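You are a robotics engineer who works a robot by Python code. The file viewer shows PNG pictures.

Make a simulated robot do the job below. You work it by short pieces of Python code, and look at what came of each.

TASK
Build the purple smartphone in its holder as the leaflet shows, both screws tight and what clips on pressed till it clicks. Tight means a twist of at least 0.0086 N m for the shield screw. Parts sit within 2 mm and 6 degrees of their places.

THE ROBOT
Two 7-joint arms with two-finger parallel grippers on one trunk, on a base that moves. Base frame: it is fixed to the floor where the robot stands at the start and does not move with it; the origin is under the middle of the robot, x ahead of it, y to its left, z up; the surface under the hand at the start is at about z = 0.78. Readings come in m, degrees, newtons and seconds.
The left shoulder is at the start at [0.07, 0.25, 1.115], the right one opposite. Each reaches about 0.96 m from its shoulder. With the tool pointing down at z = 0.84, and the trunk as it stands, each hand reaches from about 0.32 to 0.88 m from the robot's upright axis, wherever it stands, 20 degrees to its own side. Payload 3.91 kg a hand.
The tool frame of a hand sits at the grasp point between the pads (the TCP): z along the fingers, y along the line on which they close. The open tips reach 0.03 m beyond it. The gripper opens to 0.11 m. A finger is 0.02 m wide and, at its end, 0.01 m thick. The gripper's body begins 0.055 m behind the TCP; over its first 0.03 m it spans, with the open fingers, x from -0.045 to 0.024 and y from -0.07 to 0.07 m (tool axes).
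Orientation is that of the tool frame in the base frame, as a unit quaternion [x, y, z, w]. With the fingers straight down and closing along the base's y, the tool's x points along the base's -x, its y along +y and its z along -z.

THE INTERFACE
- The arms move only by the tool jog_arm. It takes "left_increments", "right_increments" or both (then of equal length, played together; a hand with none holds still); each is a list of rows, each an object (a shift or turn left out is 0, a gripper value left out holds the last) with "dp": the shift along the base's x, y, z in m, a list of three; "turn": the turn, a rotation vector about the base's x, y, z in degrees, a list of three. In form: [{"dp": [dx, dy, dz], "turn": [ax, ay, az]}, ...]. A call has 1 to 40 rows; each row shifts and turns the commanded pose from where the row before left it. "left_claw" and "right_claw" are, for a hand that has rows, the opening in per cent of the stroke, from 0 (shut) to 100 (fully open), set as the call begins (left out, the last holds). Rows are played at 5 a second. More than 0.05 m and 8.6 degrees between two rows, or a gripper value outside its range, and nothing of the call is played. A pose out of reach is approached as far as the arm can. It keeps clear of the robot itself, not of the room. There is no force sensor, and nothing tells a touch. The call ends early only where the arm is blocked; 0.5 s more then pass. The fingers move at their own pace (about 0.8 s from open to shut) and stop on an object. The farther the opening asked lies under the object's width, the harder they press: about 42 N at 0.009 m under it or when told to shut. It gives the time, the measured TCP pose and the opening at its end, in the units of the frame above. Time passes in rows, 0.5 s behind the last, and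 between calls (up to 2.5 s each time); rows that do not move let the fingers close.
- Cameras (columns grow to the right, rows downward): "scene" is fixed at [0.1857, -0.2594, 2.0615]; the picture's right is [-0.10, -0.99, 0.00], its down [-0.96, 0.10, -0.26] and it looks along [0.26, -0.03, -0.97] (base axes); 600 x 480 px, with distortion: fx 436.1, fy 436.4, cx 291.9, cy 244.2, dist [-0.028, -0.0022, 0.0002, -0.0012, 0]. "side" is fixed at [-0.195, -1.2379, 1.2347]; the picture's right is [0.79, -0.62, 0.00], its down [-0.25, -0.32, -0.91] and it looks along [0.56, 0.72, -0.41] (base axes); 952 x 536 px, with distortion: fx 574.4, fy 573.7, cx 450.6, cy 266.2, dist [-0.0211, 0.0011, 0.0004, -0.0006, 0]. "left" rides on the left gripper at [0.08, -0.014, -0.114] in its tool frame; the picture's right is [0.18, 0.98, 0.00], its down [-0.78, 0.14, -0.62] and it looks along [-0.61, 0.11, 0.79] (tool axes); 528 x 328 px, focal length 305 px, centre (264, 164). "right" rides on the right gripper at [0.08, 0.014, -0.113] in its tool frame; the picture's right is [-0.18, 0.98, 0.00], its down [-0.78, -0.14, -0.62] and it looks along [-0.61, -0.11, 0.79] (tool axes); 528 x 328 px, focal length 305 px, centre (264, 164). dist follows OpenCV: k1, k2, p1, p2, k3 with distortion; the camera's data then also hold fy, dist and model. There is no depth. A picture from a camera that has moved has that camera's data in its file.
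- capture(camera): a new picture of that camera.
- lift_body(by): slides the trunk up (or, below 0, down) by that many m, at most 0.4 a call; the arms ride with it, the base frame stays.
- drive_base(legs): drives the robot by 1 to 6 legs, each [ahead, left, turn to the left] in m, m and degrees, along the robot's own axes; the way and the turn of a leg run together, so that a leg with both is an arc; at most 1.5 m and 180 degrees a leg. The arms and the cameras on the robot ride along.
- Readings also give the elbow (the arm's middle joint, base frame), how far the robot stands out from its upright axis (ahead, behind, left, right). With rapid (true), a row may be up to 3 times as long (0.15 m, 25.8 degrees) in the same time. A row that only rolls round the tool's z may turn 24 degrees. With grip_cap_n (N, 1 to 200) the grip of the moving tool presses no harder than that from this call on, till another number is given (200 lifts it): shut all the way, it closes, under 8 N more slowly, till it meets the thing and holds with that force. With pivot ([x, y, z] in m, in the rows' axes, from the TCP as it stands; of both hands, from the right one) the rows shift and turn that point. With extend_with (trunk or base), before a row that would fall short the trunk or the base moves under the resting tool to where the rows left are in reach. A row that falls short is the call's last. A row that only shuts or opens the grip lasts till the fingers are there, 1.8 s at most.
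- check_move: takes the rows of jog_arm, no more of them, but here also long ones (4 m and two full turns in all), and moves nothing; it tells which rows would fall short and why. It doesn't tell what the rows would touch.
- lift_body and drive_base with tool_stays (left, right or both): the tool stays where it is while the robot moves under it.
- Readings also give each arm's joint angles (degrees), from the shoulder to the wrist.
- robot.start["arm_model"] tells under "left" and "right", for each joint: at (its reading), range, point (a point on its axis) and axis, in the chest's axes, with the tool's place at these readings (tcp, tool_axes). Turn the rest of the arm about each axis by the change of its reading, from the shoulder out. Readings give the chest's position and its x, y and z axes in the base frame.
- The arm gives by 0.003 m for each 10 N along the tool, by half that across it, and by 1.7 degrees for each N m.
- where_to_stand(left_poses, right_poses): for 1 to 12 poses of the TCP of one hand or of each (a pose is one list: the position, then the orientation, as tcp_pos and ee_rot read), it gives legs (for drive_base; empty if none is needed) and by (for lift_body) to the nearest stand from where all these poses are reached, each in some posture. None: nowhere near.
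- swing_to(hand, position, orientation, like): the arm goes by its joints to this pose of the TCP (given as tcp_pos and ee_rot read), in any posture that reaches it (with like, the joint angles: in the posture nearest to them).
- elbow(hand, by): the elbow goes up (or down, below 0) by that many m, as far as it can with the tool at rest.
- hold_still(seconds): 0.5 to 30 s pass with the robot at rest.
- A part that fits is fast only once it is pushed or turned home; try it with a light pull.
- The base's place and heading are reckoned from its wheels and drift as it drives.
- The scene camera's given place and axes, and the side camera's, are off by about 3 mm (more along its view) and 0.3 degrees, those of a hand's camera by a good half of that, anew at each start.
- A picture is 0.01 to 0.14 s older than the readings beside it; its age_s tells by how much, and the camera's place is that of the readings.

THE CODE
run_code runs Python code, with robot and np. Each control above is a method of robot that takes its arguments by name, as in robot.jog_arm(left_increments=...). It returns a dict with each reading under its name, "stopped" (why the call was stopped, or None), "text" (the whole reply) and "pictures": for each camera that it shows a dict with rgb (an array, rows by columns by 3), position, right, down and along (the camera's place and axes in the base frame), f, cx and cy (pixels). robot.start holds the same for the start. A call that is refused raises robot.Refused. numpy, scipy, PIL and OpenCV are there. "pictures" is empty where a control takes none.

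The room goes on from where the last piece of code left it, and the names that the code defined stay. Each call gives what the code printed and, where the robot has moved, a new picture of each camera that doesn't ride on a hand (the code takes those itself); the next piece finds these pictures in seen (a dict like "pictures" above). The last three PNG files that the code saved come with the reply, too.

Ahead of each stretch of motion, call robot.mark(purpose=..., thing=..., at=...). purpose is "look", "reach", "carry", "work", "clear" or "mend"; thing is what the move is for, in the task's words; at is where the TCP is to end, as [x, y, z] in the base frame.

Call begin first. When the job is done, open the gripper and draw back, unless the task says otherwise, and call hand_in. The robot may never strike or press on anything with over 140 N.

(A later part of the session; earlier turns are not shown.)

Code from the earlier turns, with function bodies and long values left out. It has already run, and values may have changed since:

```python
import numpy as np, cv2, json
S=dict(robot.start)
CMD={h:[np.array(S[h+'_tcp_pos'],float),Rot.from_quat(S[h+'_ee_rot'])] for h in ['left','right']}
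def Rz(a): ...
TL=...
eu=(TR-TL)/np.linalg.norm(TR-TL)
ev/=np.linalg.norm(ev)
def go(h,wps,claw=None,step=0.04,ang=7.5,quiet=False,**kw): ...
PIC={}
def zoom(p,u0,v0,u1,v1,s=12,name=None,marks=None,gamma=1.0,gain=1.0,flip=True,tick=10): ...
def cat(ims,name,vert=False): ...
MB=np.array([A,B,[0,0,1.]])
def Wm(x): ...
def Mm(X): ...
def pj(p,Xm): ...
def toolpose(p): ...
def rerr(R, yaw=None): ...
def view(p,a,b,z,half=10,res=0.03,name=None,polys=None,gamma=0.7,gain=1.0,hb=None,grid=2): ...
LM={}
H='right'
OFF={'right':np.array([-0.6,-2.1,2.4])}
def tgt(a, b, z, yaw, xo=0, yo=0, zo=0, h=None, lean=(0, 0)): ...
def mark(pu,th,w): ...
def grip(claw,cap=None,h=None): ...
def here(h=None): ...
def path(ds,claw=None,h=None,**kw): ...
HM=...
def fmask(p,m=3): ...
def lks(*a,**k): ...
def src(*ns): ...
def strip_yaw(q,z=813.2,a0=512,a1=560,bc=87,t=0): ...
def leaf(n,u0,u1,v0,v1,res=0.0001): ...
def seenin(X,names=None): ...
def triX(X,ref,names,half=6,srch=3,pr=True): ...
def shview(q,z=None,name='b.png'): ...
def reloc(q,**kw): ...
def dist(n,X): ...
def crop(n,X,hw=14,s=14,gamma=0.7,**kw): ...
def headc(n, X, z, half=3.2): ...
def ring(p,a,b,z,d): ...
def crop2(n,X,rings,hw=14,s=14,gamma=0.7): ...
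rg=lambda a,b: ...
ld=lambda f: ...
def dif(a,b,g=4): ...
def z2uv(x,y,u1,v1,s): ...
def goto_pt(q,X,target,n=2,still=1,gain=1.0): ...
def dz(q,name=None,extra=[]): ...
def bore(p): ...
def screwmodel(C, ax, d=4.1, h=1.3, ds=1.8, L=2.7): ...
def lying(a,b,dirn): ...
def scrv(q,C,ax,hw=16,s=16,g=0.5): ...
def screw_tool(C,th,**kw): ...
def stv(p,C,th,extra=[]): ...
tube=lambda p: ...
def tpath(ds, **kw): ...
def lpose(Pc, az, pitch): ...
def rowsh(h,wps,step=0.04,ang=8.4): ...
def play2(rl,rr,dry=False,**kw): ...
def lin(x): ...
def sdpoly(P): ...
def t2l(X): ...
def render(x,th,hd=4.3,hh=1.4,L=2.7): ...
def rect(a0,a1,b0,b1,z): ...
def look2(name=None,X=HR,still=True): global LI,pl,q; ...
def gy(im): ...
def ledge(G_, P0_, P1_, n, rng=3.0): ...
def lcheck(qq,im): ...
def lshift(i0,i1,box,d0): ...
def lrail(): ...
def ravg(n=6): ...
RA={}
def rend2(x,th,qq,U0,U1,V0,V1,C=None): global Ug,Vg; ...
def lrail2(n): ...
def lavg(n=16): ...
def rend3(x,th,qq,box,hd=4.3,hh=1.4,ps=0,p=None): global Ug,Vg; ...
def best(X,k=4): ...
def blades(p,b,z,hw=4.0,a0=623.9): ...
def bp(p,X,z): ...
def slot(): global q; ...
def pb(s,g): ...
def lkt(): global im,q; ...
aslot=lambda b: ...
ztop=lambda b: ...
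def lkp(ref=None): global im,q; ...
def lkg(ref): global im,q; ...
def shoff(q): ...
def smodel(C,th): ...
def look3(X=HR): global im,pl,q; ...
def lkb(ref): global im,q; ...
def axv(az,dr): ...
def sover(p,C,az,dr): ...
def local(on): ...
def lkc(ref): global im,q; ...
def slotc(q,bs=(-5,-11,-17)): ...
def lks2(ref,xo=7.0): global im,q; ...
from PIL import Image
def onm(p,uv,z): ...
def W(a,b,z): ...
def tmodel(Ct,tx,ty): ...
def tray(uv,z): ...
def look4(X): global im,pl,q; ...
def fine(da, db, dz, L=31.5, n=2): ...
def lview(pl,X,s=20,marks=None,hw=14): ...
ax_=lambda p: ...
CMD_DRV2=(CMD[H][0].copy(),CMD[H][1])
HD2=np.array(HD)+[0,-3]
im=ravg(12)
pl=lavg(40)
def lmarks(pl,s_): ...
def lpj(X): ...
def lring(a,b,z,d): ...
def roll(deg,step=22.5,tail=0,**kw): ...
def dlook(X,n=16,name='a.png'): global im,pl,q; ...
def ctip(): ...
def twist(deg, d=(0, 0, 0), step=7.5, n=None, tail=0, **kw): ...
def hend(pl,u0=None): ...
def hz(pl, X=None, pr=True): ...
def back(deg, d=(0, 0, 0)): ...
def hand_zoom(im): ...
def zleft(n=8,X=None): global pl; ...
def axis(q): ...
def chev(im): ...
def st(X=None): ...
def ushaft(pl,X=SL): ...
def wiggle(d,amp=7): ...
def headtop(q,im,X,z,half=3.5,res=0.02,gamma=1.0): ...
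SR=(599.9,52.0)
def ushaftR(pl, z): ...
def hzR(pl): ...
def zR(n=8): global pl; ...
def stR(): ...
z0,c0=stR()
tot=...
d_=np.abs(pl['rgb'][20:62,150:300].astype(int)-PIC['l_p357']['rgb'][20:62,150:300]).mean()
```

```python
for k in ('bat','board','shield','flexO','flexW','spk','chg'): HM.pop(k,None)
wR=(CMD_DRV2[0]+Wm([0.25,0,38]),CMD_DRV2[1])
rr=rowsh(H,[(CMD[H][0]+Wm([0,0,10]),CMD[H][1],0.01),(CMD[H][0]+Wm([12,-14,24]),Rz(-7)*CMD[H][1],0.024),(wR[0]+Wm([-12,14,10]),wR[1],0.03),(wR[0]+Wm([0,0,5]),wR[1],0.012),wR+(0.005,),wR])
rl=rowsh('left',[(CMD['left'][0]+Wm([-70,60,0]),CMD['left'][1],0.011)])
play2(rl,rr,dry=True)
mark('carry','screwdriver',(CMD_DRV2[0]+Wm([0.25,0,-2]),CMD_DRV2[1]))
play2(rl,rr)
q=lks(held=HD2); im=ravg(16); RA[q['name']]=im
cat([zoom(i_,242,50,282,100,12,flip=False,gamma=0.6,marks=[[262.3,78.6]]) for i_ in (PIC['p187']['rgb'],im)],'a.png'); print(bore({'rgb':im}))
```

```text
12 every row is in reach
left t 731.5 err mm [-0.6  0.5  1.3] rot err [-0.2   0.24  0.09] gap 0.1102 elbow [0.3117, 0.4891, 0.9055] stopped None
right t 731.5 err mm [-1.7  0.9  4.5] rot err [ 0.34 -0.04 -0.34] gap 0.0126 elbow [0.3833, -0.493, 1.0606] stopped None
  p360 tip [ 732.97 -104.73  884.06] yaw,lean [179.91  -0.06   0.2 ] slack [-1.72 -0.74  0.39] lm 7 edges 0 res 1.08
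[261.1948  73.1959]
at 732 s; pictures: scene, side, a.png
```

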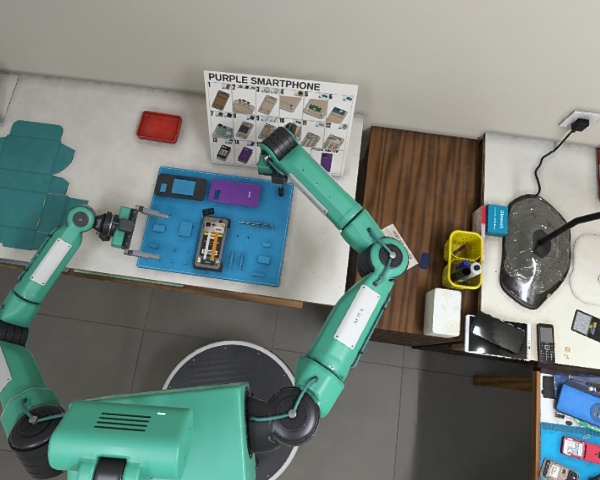

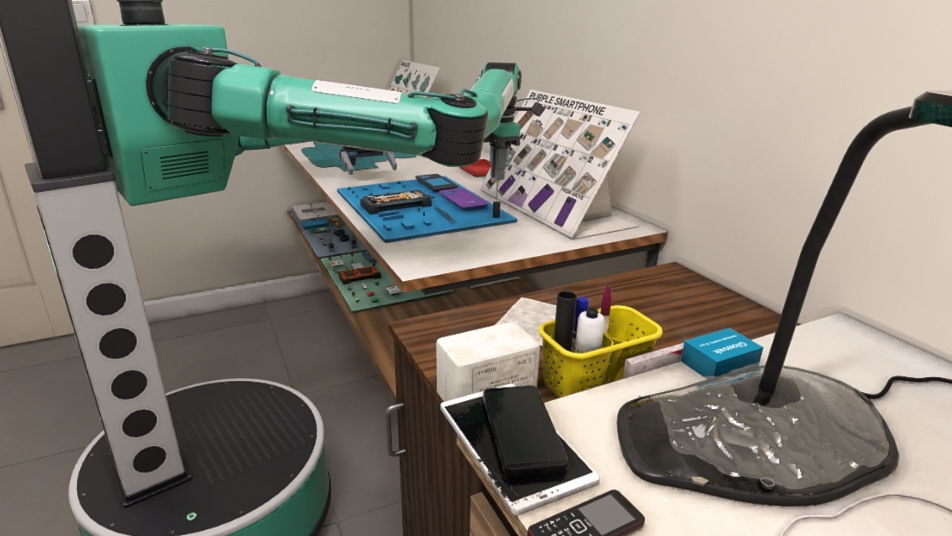

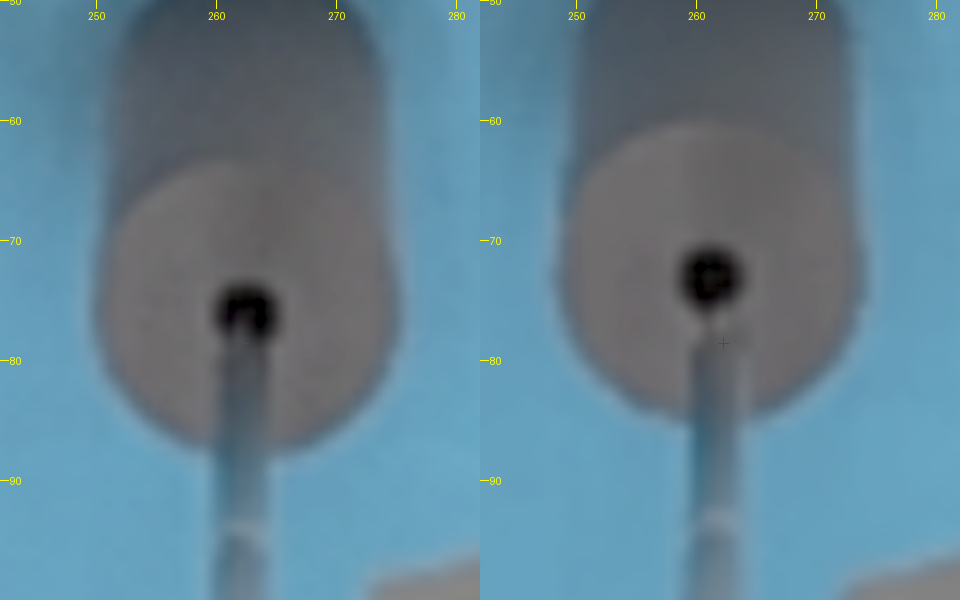

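```python
path([(0.6,0.2,-2.2),(0.6,0.2,-2.2),(0,0,0)])
q=lks(held=HD2); im=ravg(16); RA[q['name']]=im
zoom(im,242,55,282,95,16,flip=False,gamma=0.6,marks=[[262.0,78.0]],name='a.png'); print(bore({'rgb':im}))
```

```text
p361 tip [ 733.49 -102.11  879.54] yaw,lean [179.81   0.04  -1.21] slack [-2.41  1.49  0.27] lm 3 edges 5 res 1.01
[261.4889  76.8688]
at 733 s; pictures: scene, side, a.png
```

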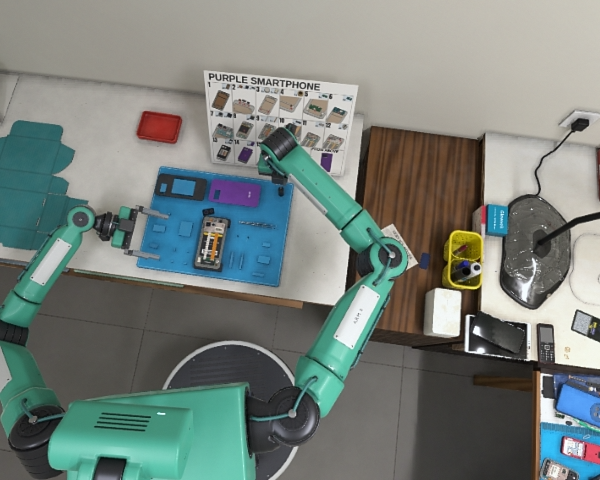

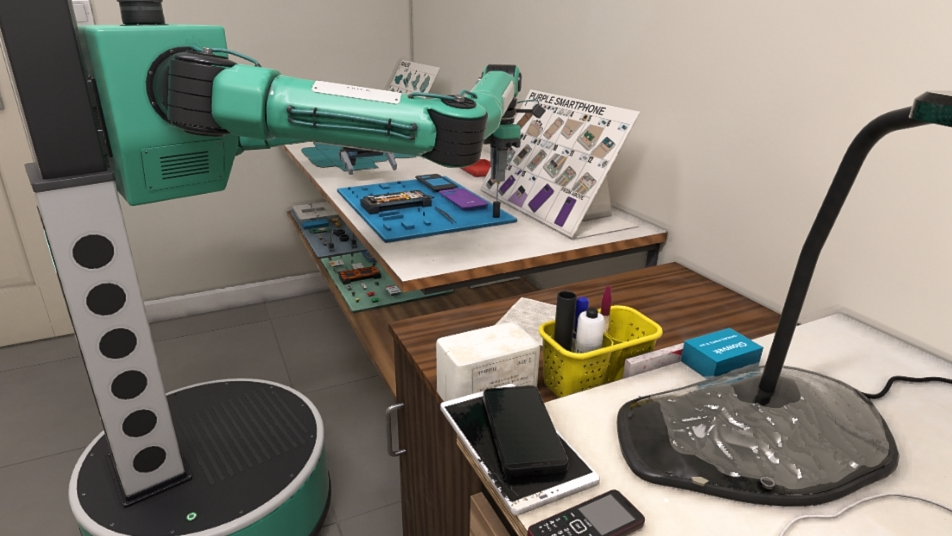

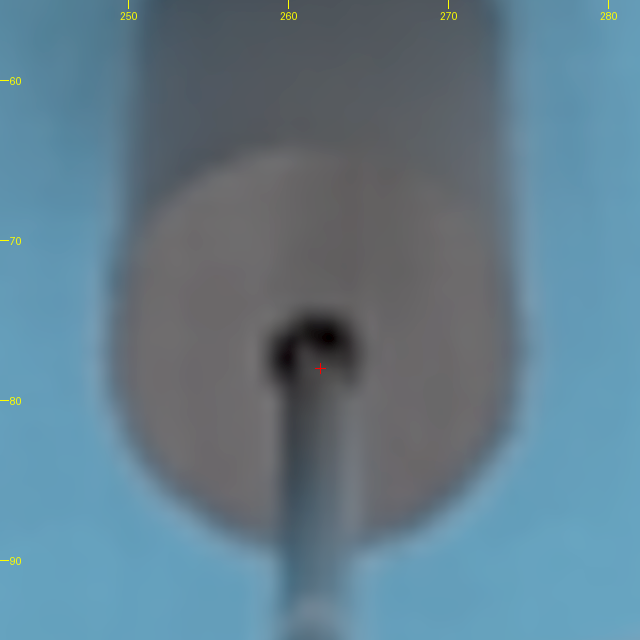

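```python
path([(0.1,0.25,-1.0),(0,0,-2),(0,0,-2),(0,0,0)])
q=lks(held=HD2); im=ravg(12); RA[q['name']]=im
print((Mm(q['tcp'])-Mm(q['cmd'][0])).round(1),chev(im))
zoom(im,242,55,282,105,14,flip=False,gamma=0.6,marks=[[262.0,78.0]],name='a.png');
```

```text
p362 tip [ 734.1  -103.68  874.37] yaw,lean [179.81  -0.05   0.17] slack [-1.9  -0.34  0.1 ] lm 5 edges 0 res 0.56
[-2.7  0.9  3.6] [252.8706 146.1372]
at 735 s; pictures: scene, side, a.png
```

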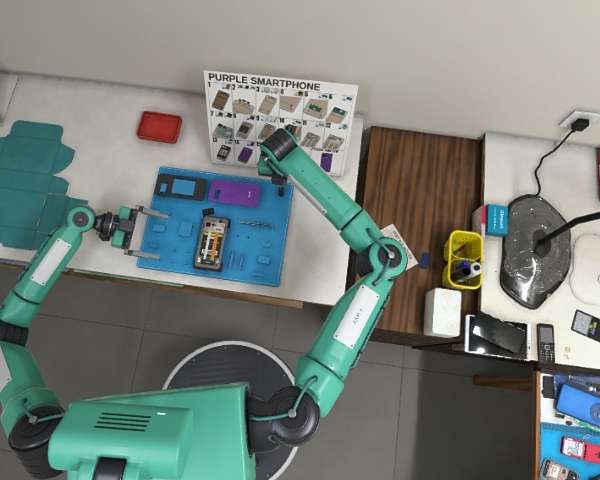

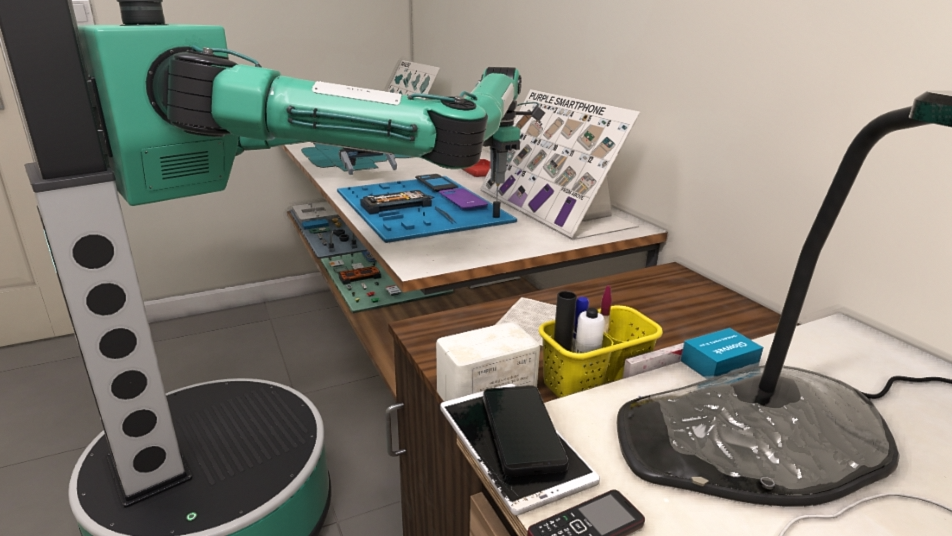

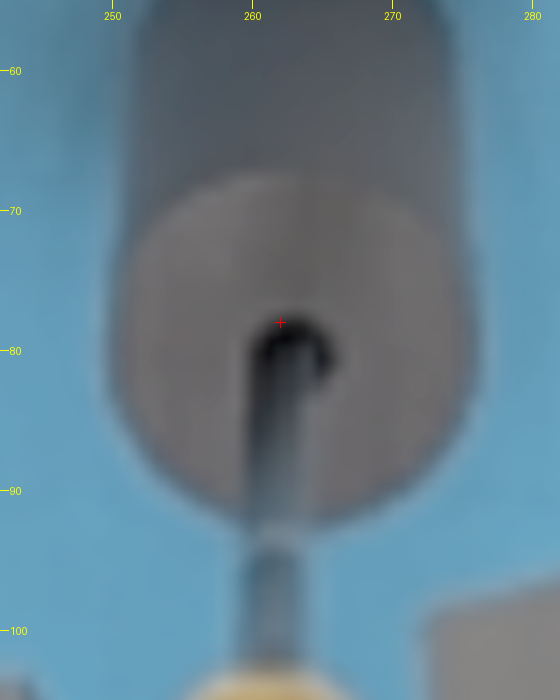

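```python
path([(0,-0.3,-4),(-0.1,-0.1,-7),(-0.1,0,-8),(-0.1,0,-7),(0,0,-3.5),(0,0,-1.3),(0,0,0)])
q=lks(held=HD2); print((Mm(q['tcp'])-Mm(q['cmd'][0])).round(1),chev(ravg(4)))
mark('clear','screwdriver',(CMD[H][0]+np.array([0,0,0.085]),CMD[H][1]))
grip(25,30)
path([(0,0,8),(0,0,22),(0,0,30),(0,0,25)])
q=lks()
print([k for k in PIC if k.startswith('L')],PIC['L5']['rgb'].shape)
Image.fromarray(q['rgb']).resize((1056,656),Image.LANCZOS).save('a.png')
Image.fromarray(PIC['L5']['rgb']).resize((1320,820),Image.LANCZOS).save('b.png')
```

```text
p363 tip [ 735.31 -104.45  843.86] yaw,lean [179.94  -0.04   0.22] slack [-0.39 -0.7   0.39] lm 3 edges 0 res 0.38
[-1.  -0.2  4.1] [255.811  146.4747]
 gap 0.0276 t 737.4
  p364 tip [ 735.73 -103.91  928.39] yaw,lean [179.65   0.02   0.04] slack [ 0.04 -0.16 -0.08] lm 1 edges 16 res 0.68
['L1', 'L2', 'L3', 'L4', 'L5'] (328, 528, 3)
at 739 s; pictures: scene, side, a.png, b.png
```

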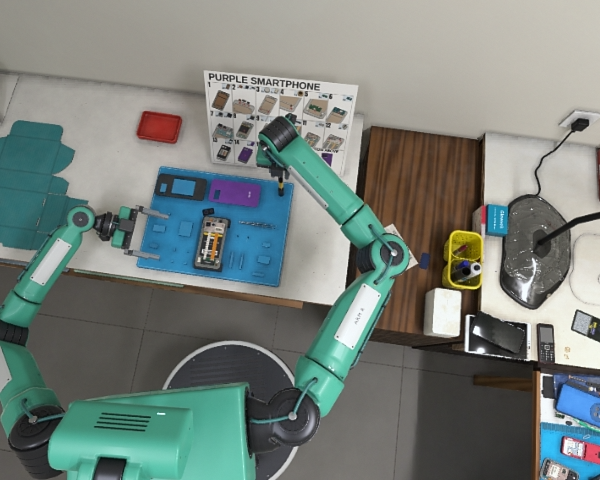

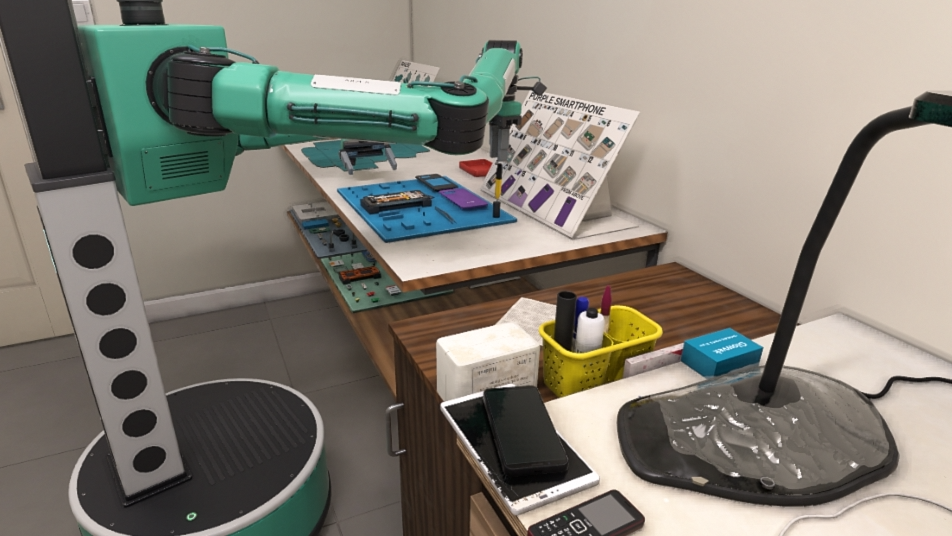

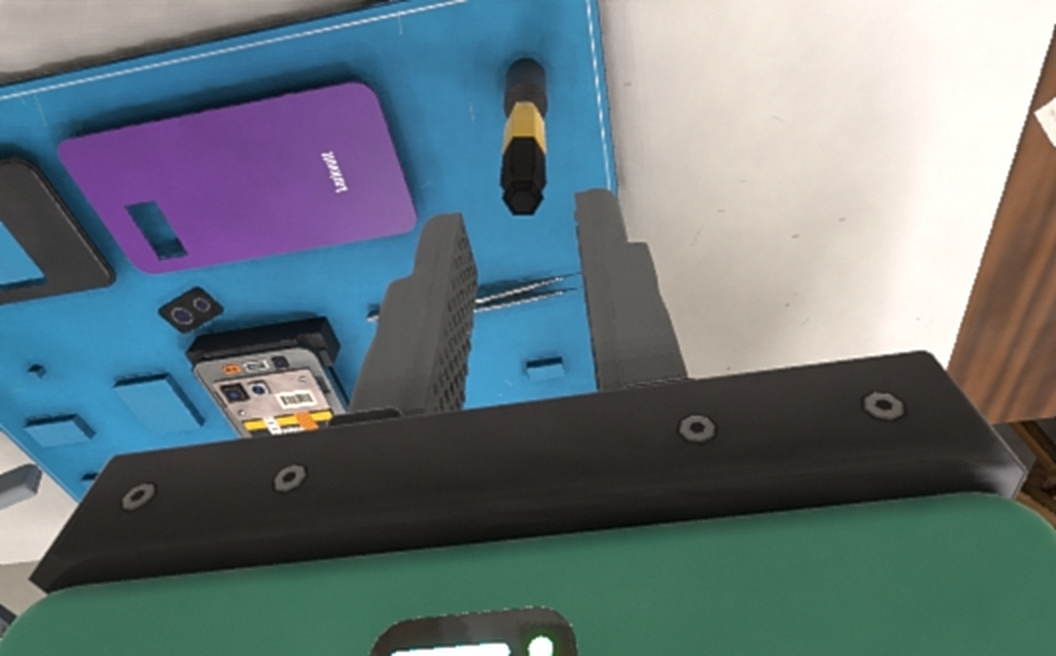

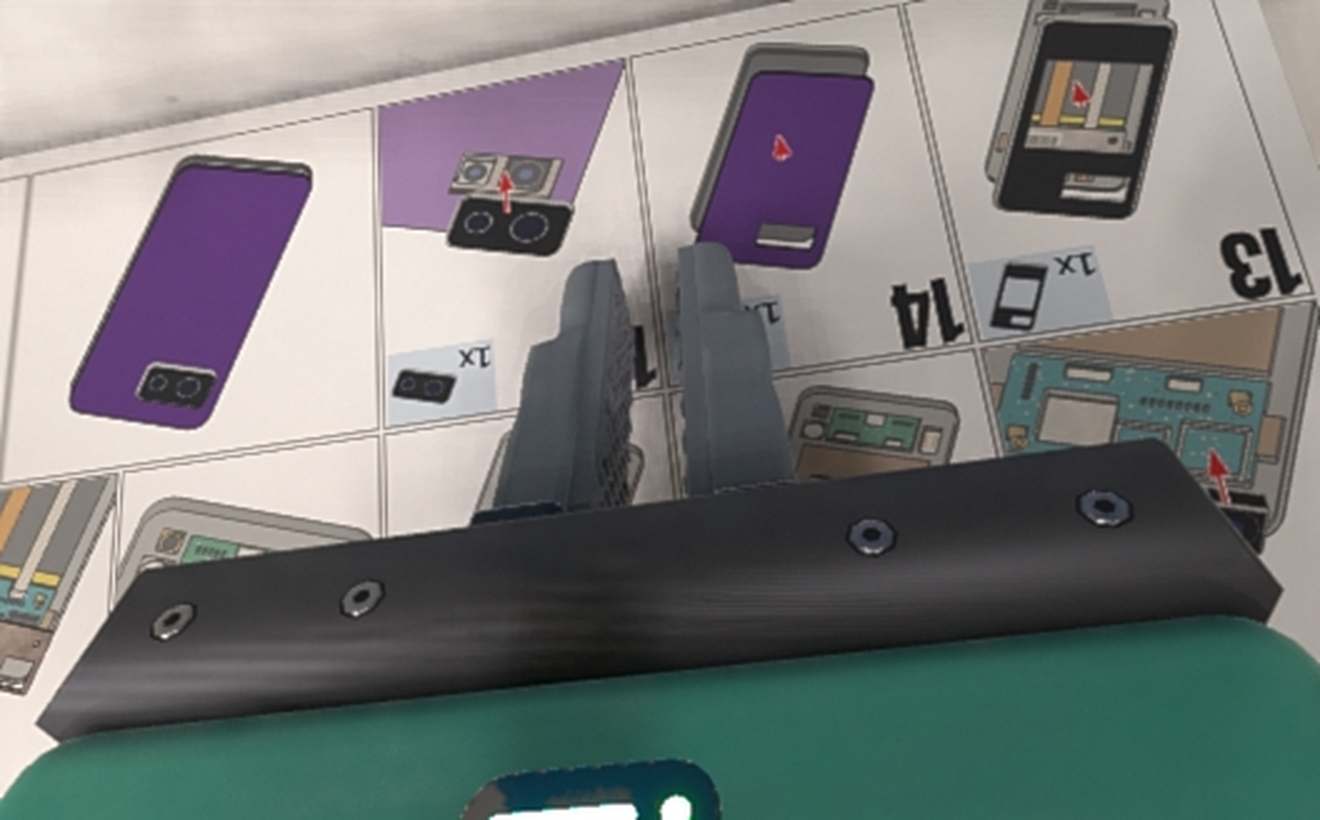

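```python
pl=lavg(30); PIC['l_mid0']=pl
a1=zoom(PIC['l_free'],330,0,528,90,5,gamma=0.8); a2=zoom(pl,330,0,528,100,5,gamma=0.8)
cat([a1,a2],'a.png',True)
print(Mm(pl['position']))
cands=[]
for k,p in PIC.items():
    if k.startswith('p') and k[1:].isdigit() and 'lo' in p:
        X=np.array([[676,130,799.5],[750,130,799.5],[750,287,799.5],[676,287,799.5],[700,260,799.5]]); uv=pj(p,X); Mk=fmask(p,0)
        n=sum(1 for u,v in uv if 3<u<525 and 3<v<325 and not Mk[int(v),int(u)])
        if n>=3: cands.append((k,n,round(np.linalg.norm(Mm(p['position'])-[713,208,800])),round(rerr(toolpose(p)[1])[0]),len(p['lo'])))
print(cands)
print(Mm(TL),MB@eu,MB@ev)
```

```text
[513.4263 370.1541 839.9   ]
[('p305', 4, 299, 124, 21), ('p309', 4, 298, 125, 21), ('p312', 4, 298, 124, 21), ('p315', 4, 299, 125, 21), ('p316', 4, 301, 125, 21), ('p322', 3, 289, 134, 20)]
[ 963.6438  133.6183 1043.6   ] [ 0.0282 -0.9996  0.    ] [-0.4882 -0.0138 -0.8727]
at 739 s; pictures: a.png
```

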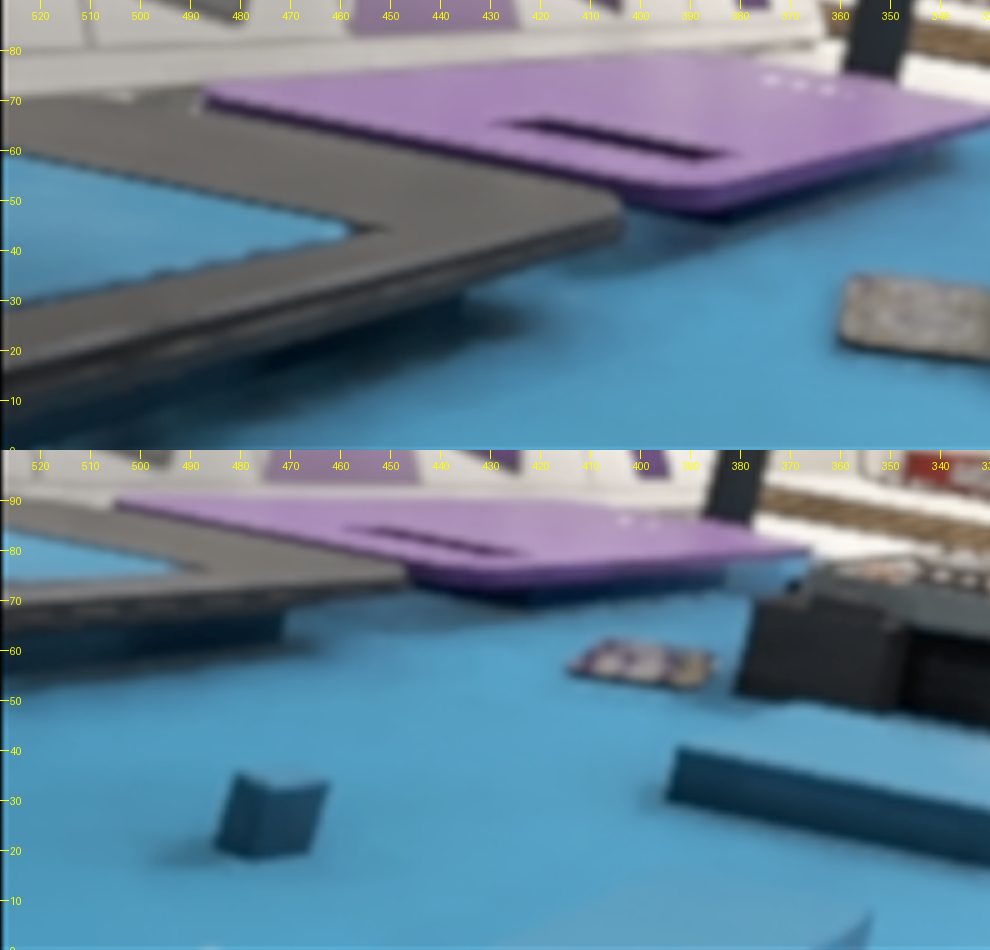

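```python
OFF[H]=np.array([0.2,-1.0,4.9])
wM=tgt(713,208,835,-90)
mark('reach','midframe',tgt(713,208,797,-90))
go(H,[tgt(728,-60,930,-168)+(0.025,),tgt(713,170,860,-100)+(0.03,),wM+(0.018,),wM],claw=84)
q=lks(); im=ravg(12); RA[q['name']]=im; qM0=q
Image.fromarray(im).resize((1056,656),Image.LANCZOS).save('a.png')
pq=dict(q,rgb=im); view(pq,713,225,799.3,half=48,hb=80,res=0.15,name='b.png',grid=10,gamma=0.55);
```

```text
right t 742.7 pos [0.7398 0.034  0.865 ] err mm [-2.3  1.1  4.9] rot err [-0.28  0.36 -0.74] gap 0.0928 stopped None
  p365 tip [712.92 208.04 835.09] yaw,lean [-90.29   0.    -0.17] slack [-0.08  0.04  0.09] lm 0 edges 7 res 0.79
at 743 s; pictures: scene, side, a.png, b.png
```

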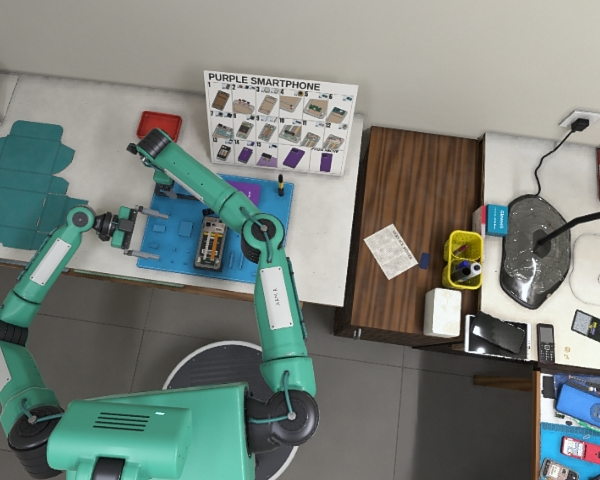

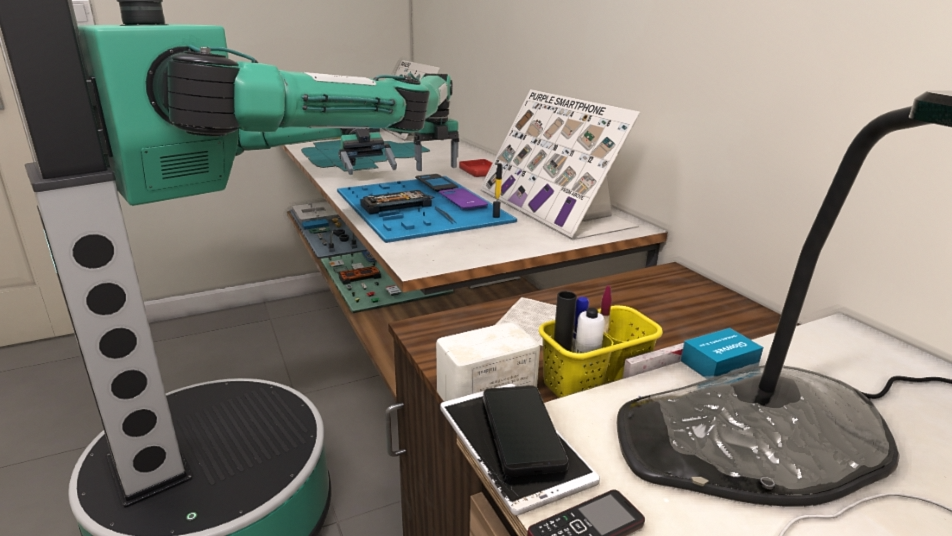

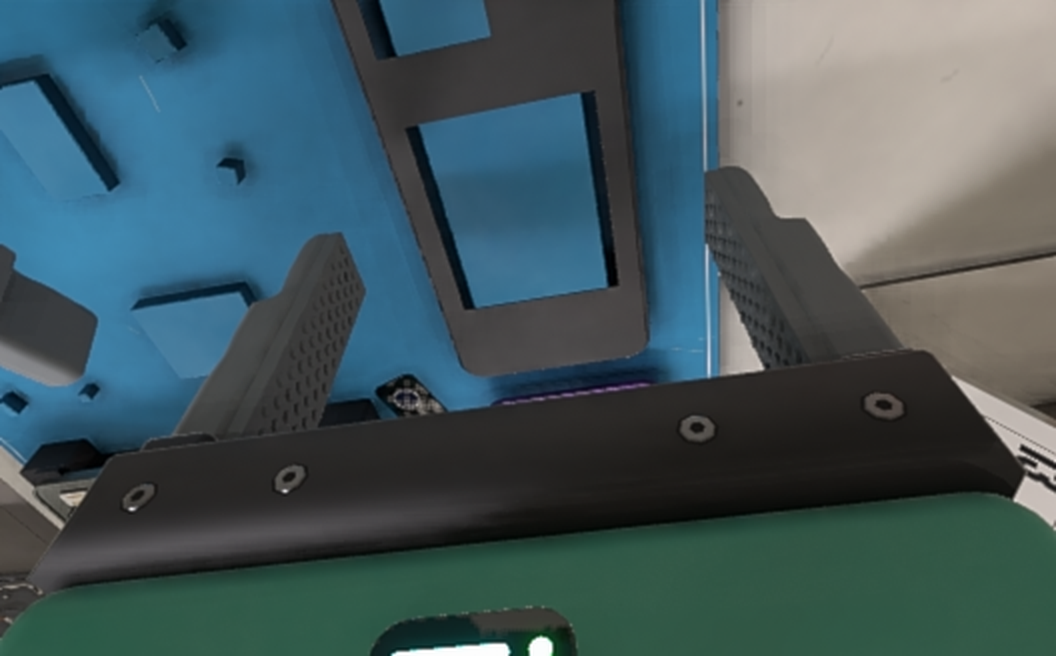

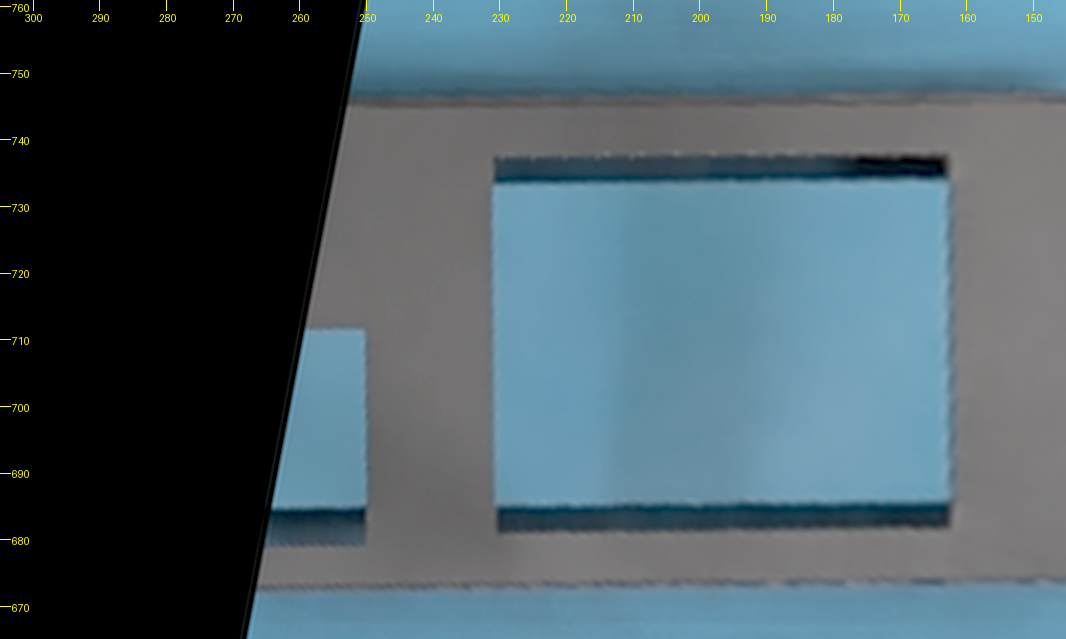

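```python
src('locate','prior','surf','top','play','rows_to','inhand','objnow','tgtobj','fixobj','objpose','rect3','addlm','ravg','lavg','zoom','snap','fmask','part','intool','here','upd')
print(HM)
print(list(LM.keys()))
print(CMD[H][0], here(), S['right_finger_gap'])
```

```text
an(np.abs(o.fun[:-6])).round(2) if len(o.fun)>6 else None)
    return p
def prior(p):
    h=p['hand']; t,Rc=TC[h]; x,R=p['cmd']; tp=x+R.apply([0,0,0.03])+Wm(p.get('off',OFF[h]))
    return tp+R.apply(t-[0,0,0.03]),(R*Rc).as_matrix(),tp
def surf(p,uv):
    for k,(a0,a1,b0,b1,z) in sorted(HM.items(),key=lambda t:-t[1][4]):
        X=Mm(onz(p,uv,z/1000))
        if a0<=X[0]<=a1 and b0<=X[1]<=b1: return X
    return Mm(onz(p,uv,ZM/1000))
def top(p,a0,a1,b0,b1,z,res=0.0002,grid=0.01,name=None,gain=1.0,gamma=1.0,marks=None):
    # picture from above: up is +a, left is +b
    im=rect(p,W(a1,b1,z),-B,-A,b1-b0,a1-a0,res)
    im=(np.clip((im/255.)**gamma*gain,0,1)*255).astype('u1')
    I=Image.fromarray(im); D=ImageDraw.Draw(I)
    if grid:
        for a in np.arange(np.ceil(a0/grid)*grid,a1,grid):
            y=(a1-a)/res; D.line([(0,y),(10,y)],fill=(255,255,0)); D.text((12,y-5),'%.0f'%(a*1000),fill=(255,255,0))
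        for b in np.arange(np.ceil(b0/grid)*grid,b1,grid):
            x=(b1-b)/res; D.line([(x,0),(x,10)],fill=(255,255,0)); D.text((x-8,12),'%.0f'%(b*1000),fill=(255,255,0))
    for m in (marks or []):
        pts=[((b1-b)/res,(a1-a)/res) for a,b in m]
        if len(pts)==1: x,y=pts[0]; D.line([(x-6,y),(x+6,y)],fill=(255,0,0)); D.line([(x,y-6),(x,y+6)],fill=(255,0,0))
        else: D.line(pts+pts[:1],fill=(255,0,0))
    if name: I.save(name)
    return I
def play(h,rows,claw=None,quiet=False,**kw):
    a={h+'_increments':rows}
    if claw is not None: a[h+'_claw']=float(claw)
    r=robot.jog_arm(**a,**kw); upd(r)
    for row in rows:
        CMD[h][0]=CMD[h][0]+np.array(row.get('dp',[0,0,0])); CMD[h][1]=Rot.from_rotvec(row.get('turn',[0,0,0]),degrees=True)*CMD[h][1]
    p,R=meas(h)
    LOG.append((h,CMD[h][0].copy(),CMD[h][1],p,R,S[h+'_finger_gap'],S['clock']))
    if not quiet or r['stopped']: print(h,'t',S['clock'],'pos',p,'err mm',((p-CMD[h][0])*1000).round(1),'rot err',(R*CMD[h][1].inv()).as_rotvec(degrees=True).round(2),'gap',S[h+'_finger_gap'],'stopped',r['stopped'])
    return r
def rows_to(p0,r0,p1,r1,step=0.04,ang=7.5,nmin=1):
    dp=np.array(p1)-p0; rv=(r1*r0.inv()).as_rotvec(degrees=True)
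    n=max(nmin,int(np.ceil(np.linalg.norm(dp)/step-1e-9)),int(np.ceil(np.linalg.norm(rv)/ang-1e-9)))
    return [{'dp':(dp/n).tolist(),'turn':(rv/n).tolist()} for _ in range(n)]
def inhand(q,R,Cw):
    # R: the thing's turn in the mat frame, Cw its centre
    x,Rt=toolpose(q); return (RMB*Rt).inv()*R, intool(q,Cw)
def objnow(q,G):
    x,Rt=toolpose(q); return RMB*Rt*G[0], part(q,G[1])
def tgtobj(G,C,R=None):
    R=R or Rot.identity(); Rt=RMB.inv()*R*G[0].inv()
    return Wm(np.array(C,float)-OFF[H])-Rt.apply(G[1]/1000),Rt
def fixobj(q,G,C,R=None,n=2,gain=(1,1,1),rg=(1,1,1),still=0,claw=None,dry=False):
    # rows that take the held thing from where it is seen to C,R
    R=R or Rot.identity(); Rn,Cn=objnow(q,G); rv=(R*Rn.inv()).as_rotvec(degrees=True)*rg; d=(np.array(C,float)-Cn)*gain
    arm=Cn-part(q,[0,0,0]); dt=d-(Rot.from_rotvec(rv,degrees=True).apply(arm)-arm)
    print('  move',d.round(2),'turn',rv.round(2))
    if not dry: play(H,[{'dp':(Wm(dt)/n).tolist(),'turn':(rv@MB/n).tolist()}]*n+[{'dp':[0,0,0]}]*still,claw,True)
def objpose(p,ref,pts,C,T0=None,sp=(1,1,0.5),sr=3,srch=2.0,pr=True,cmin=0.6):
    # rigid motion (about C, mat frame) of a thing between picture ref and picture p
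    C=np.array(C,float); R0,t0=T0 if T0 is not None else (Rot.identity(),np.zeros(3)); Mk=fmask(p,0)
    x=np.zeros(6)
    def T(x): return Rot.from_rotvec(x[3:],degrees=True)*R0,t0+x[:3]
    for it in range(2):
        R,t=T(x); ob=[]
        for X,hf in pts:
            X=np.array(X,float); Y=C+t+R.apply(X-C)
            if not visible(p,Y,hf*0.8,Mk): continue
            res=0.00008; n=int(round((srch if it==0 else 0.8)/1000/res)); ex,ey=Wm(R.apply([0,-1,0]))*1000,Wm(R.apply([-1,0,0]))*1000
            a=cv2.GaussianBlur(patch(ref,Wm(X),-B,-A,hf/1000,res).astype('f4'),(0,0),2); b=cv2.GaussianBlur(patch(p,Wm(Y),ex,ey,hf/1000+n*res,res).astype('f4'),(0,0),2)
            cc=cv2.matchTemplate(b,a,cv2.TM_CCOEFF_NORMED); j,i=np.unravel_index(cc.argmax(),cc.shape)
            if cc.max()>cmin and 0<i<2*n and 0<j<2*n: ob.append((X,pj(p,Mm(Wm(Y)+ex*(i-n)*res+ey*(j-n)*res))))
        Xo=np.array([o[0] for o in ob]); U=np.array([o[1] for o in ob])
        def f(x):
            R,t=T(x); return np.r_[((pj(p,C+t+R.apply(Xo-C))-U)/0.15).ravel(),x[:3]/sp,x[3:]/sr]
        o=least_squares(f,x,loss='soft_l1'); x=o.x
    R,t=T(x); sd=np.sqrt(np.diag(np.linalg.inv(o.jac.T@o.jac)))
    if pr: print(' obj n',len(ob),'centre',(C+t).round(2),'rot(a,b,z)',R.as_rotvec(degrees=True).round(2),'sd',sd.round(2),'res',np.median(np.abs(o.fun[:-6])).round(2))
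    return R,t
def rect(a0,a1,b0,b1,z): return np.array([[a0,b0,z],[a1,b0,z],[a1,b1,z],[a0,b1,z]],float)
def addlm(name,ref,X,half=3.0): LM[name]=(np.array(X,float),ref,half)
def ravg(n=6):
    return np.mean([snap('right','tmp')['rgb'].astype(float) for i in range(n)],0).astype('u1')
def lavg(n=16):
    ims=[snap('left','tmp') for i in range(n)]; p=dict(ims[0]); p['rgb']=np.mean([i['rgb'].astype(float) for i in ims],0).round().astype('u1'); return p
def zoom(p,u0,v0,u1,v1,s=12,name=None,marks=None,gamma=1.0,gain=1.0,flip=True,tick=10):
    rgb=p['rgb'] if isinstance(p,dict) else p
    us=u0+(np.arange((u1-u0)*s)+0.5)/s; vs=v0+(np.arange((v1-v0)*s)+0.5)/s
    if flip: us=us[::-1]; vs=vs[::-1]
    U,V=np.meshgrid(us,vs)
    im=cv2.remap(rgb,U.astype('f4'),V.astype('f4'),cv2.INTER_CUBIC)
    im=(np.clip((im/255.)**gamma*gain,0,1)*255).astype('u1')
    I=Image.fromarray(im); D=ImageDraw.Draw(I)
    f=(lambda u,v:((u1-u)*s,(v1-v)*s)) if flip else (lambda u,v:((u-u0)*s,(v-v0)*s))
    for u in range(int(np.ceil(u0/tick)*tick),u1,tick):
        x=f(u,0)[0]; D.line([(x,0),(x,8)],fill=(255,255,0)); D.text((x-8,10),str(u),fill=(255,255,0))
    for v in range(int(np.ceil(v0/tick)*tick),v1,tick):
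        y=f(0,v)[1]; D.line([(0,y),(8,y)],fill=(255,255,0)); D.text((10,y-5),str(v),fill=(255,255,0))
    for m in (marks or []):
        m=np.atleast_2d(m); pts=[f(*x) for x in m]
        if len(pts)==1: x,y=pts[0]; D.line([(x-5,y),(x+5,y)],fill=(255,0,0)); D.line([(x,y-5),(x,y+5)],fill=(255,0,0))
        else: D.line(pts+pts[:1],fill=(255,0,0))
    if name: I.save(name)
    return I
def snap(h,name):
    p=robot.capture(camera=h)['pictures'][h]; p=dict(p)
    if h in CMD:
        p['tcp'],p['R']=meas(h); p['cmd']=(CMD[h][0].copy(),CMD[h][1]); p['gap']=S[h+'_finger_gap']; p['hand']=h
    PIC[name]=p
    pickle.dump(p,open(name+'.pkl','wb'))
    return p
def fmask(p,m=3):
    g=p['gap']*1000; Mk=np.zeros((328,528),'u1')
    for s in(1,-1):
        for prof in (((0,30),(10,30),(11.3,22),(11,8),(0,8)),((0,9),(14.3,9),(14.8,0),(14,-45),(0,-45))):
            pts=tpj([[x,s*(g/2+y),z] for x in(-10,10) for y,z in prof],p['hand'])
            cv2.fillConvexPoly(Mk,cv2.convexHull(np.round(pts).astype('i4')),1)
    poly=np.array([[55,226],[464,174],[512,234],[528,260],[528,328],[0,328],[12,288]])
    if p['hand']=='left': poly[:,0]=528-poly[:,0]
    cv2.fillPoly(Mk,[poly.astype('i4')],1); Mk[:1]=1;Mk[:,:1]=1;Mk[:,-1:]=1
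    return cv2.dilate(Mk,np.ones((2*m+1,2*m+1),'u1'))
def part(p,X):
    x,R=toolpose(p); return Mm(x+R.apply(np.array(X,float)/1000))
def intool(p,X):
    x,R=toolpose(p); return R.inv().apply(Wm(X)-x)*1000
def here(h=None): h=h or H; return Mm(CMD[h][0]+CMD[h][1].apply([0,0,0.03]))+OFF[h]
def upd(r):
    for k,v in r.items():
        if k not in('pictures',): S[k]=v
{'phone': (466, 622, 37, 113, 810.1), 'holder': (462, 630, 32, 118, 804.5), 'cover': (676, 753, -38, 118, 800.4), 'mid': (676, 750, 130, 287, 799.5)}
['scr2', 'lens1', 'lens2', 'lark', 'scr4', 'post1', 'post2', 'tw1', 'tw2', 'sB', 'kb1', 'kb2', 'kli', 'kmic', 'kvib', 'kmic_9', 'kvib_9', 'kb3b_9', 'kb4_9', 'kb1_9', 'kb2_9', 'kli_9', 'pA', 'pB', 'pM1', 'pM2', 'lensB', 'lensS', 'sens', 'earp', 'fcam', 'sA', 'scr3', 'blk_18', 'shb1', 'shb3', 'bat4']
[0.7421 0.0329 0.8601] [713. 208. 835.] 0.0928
at 743 s; pictures: none, as the robot has not moved
```

```python
from PIL import Image
sc=robot.capture(camera='scene')['pictures']['scene']
im=Image.fromarray(sc['rgb']); im.resize((1200,960),Image.LANCZOS).save('sc.png')
Image.fromarray(q['rgb'].astype('u1')).resize((1056,656),Image.LANCZOS).save('rq.png')
import inspect
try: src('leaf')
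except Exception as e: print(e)
```

```text
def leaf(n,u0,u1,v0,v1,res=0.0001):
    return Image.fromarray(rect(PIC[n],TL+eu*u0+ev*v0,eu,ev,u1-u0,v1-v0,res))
at 743 s; pictures: sc.png, rq.png
```

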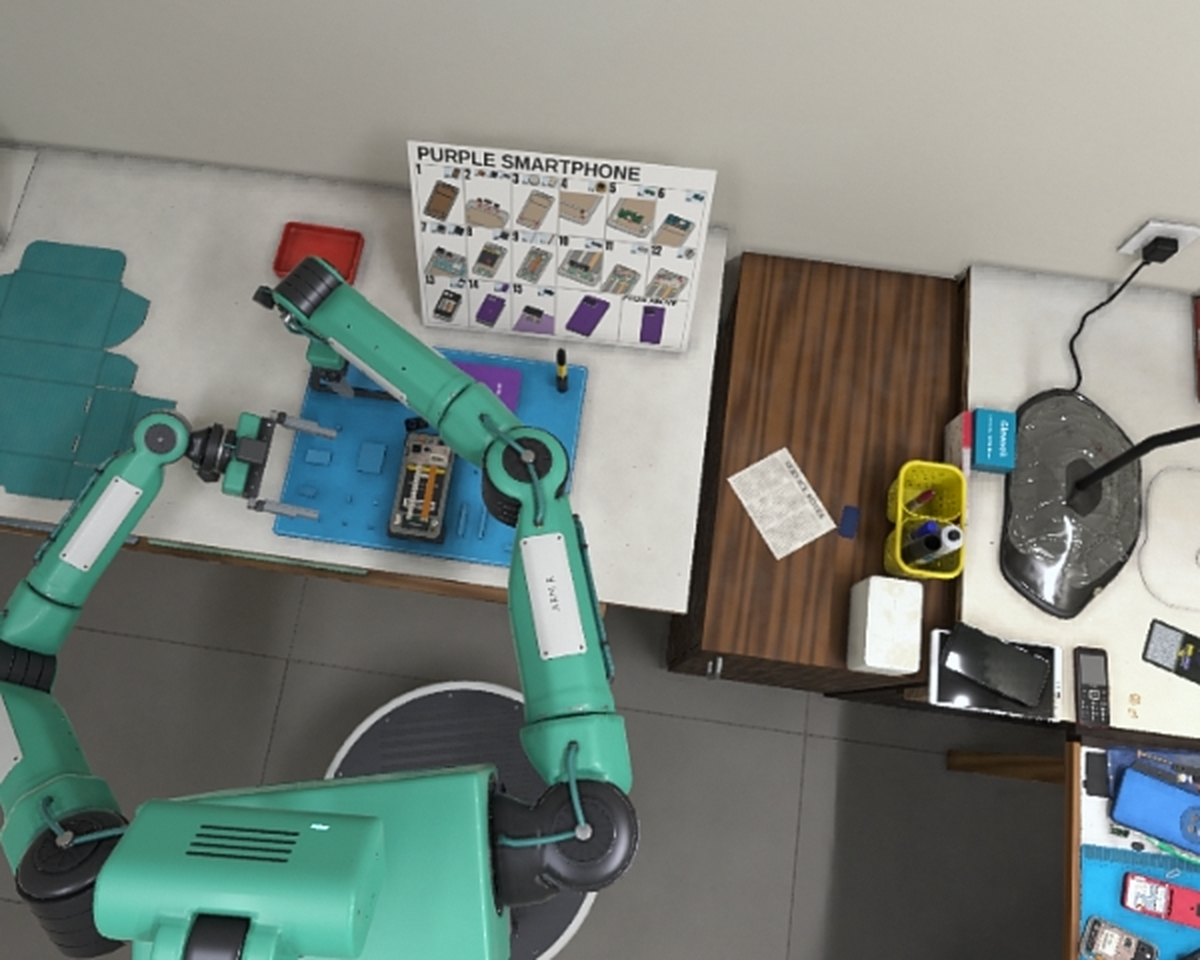

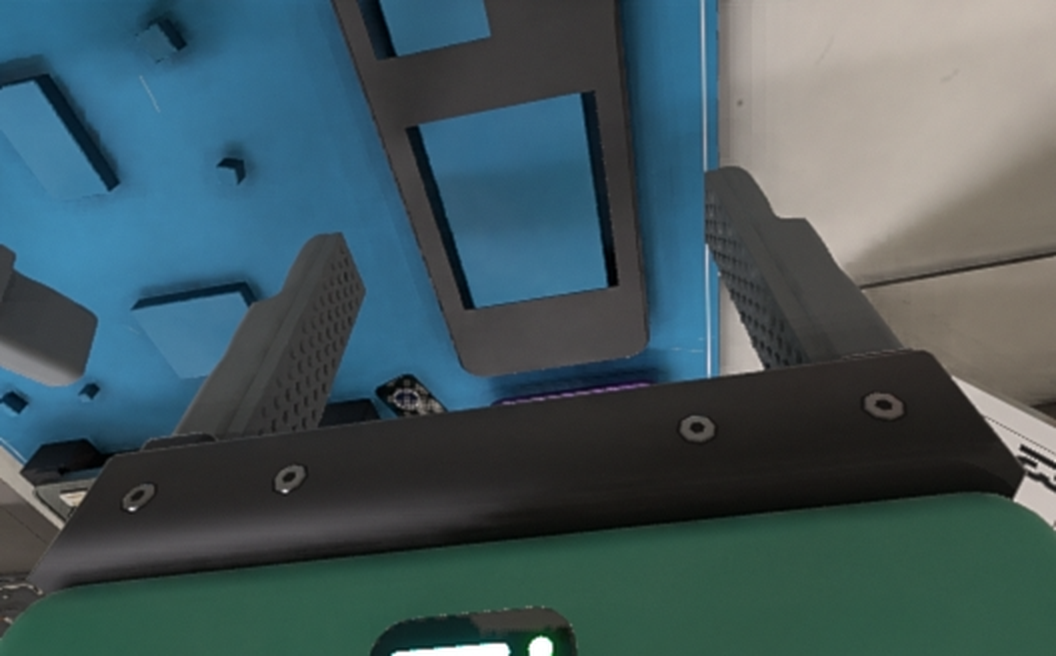

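```python
ims=[]
for n in ['L1','L2','L3','L4','L5']:
    try:
        I=leaf(n,0,0.42,0,0.28,0.0005); ims.append(np.array(I))
    except Exception as e: print(n,e)
Image.fromarray(np.vstack([np.hstack(ims[:2]),np.hstack(ims[2:4]),np.hstack([ims[4],ims[4]*0])])).save('a.png')
```

```text
at 743 s; pictures: a.png
```

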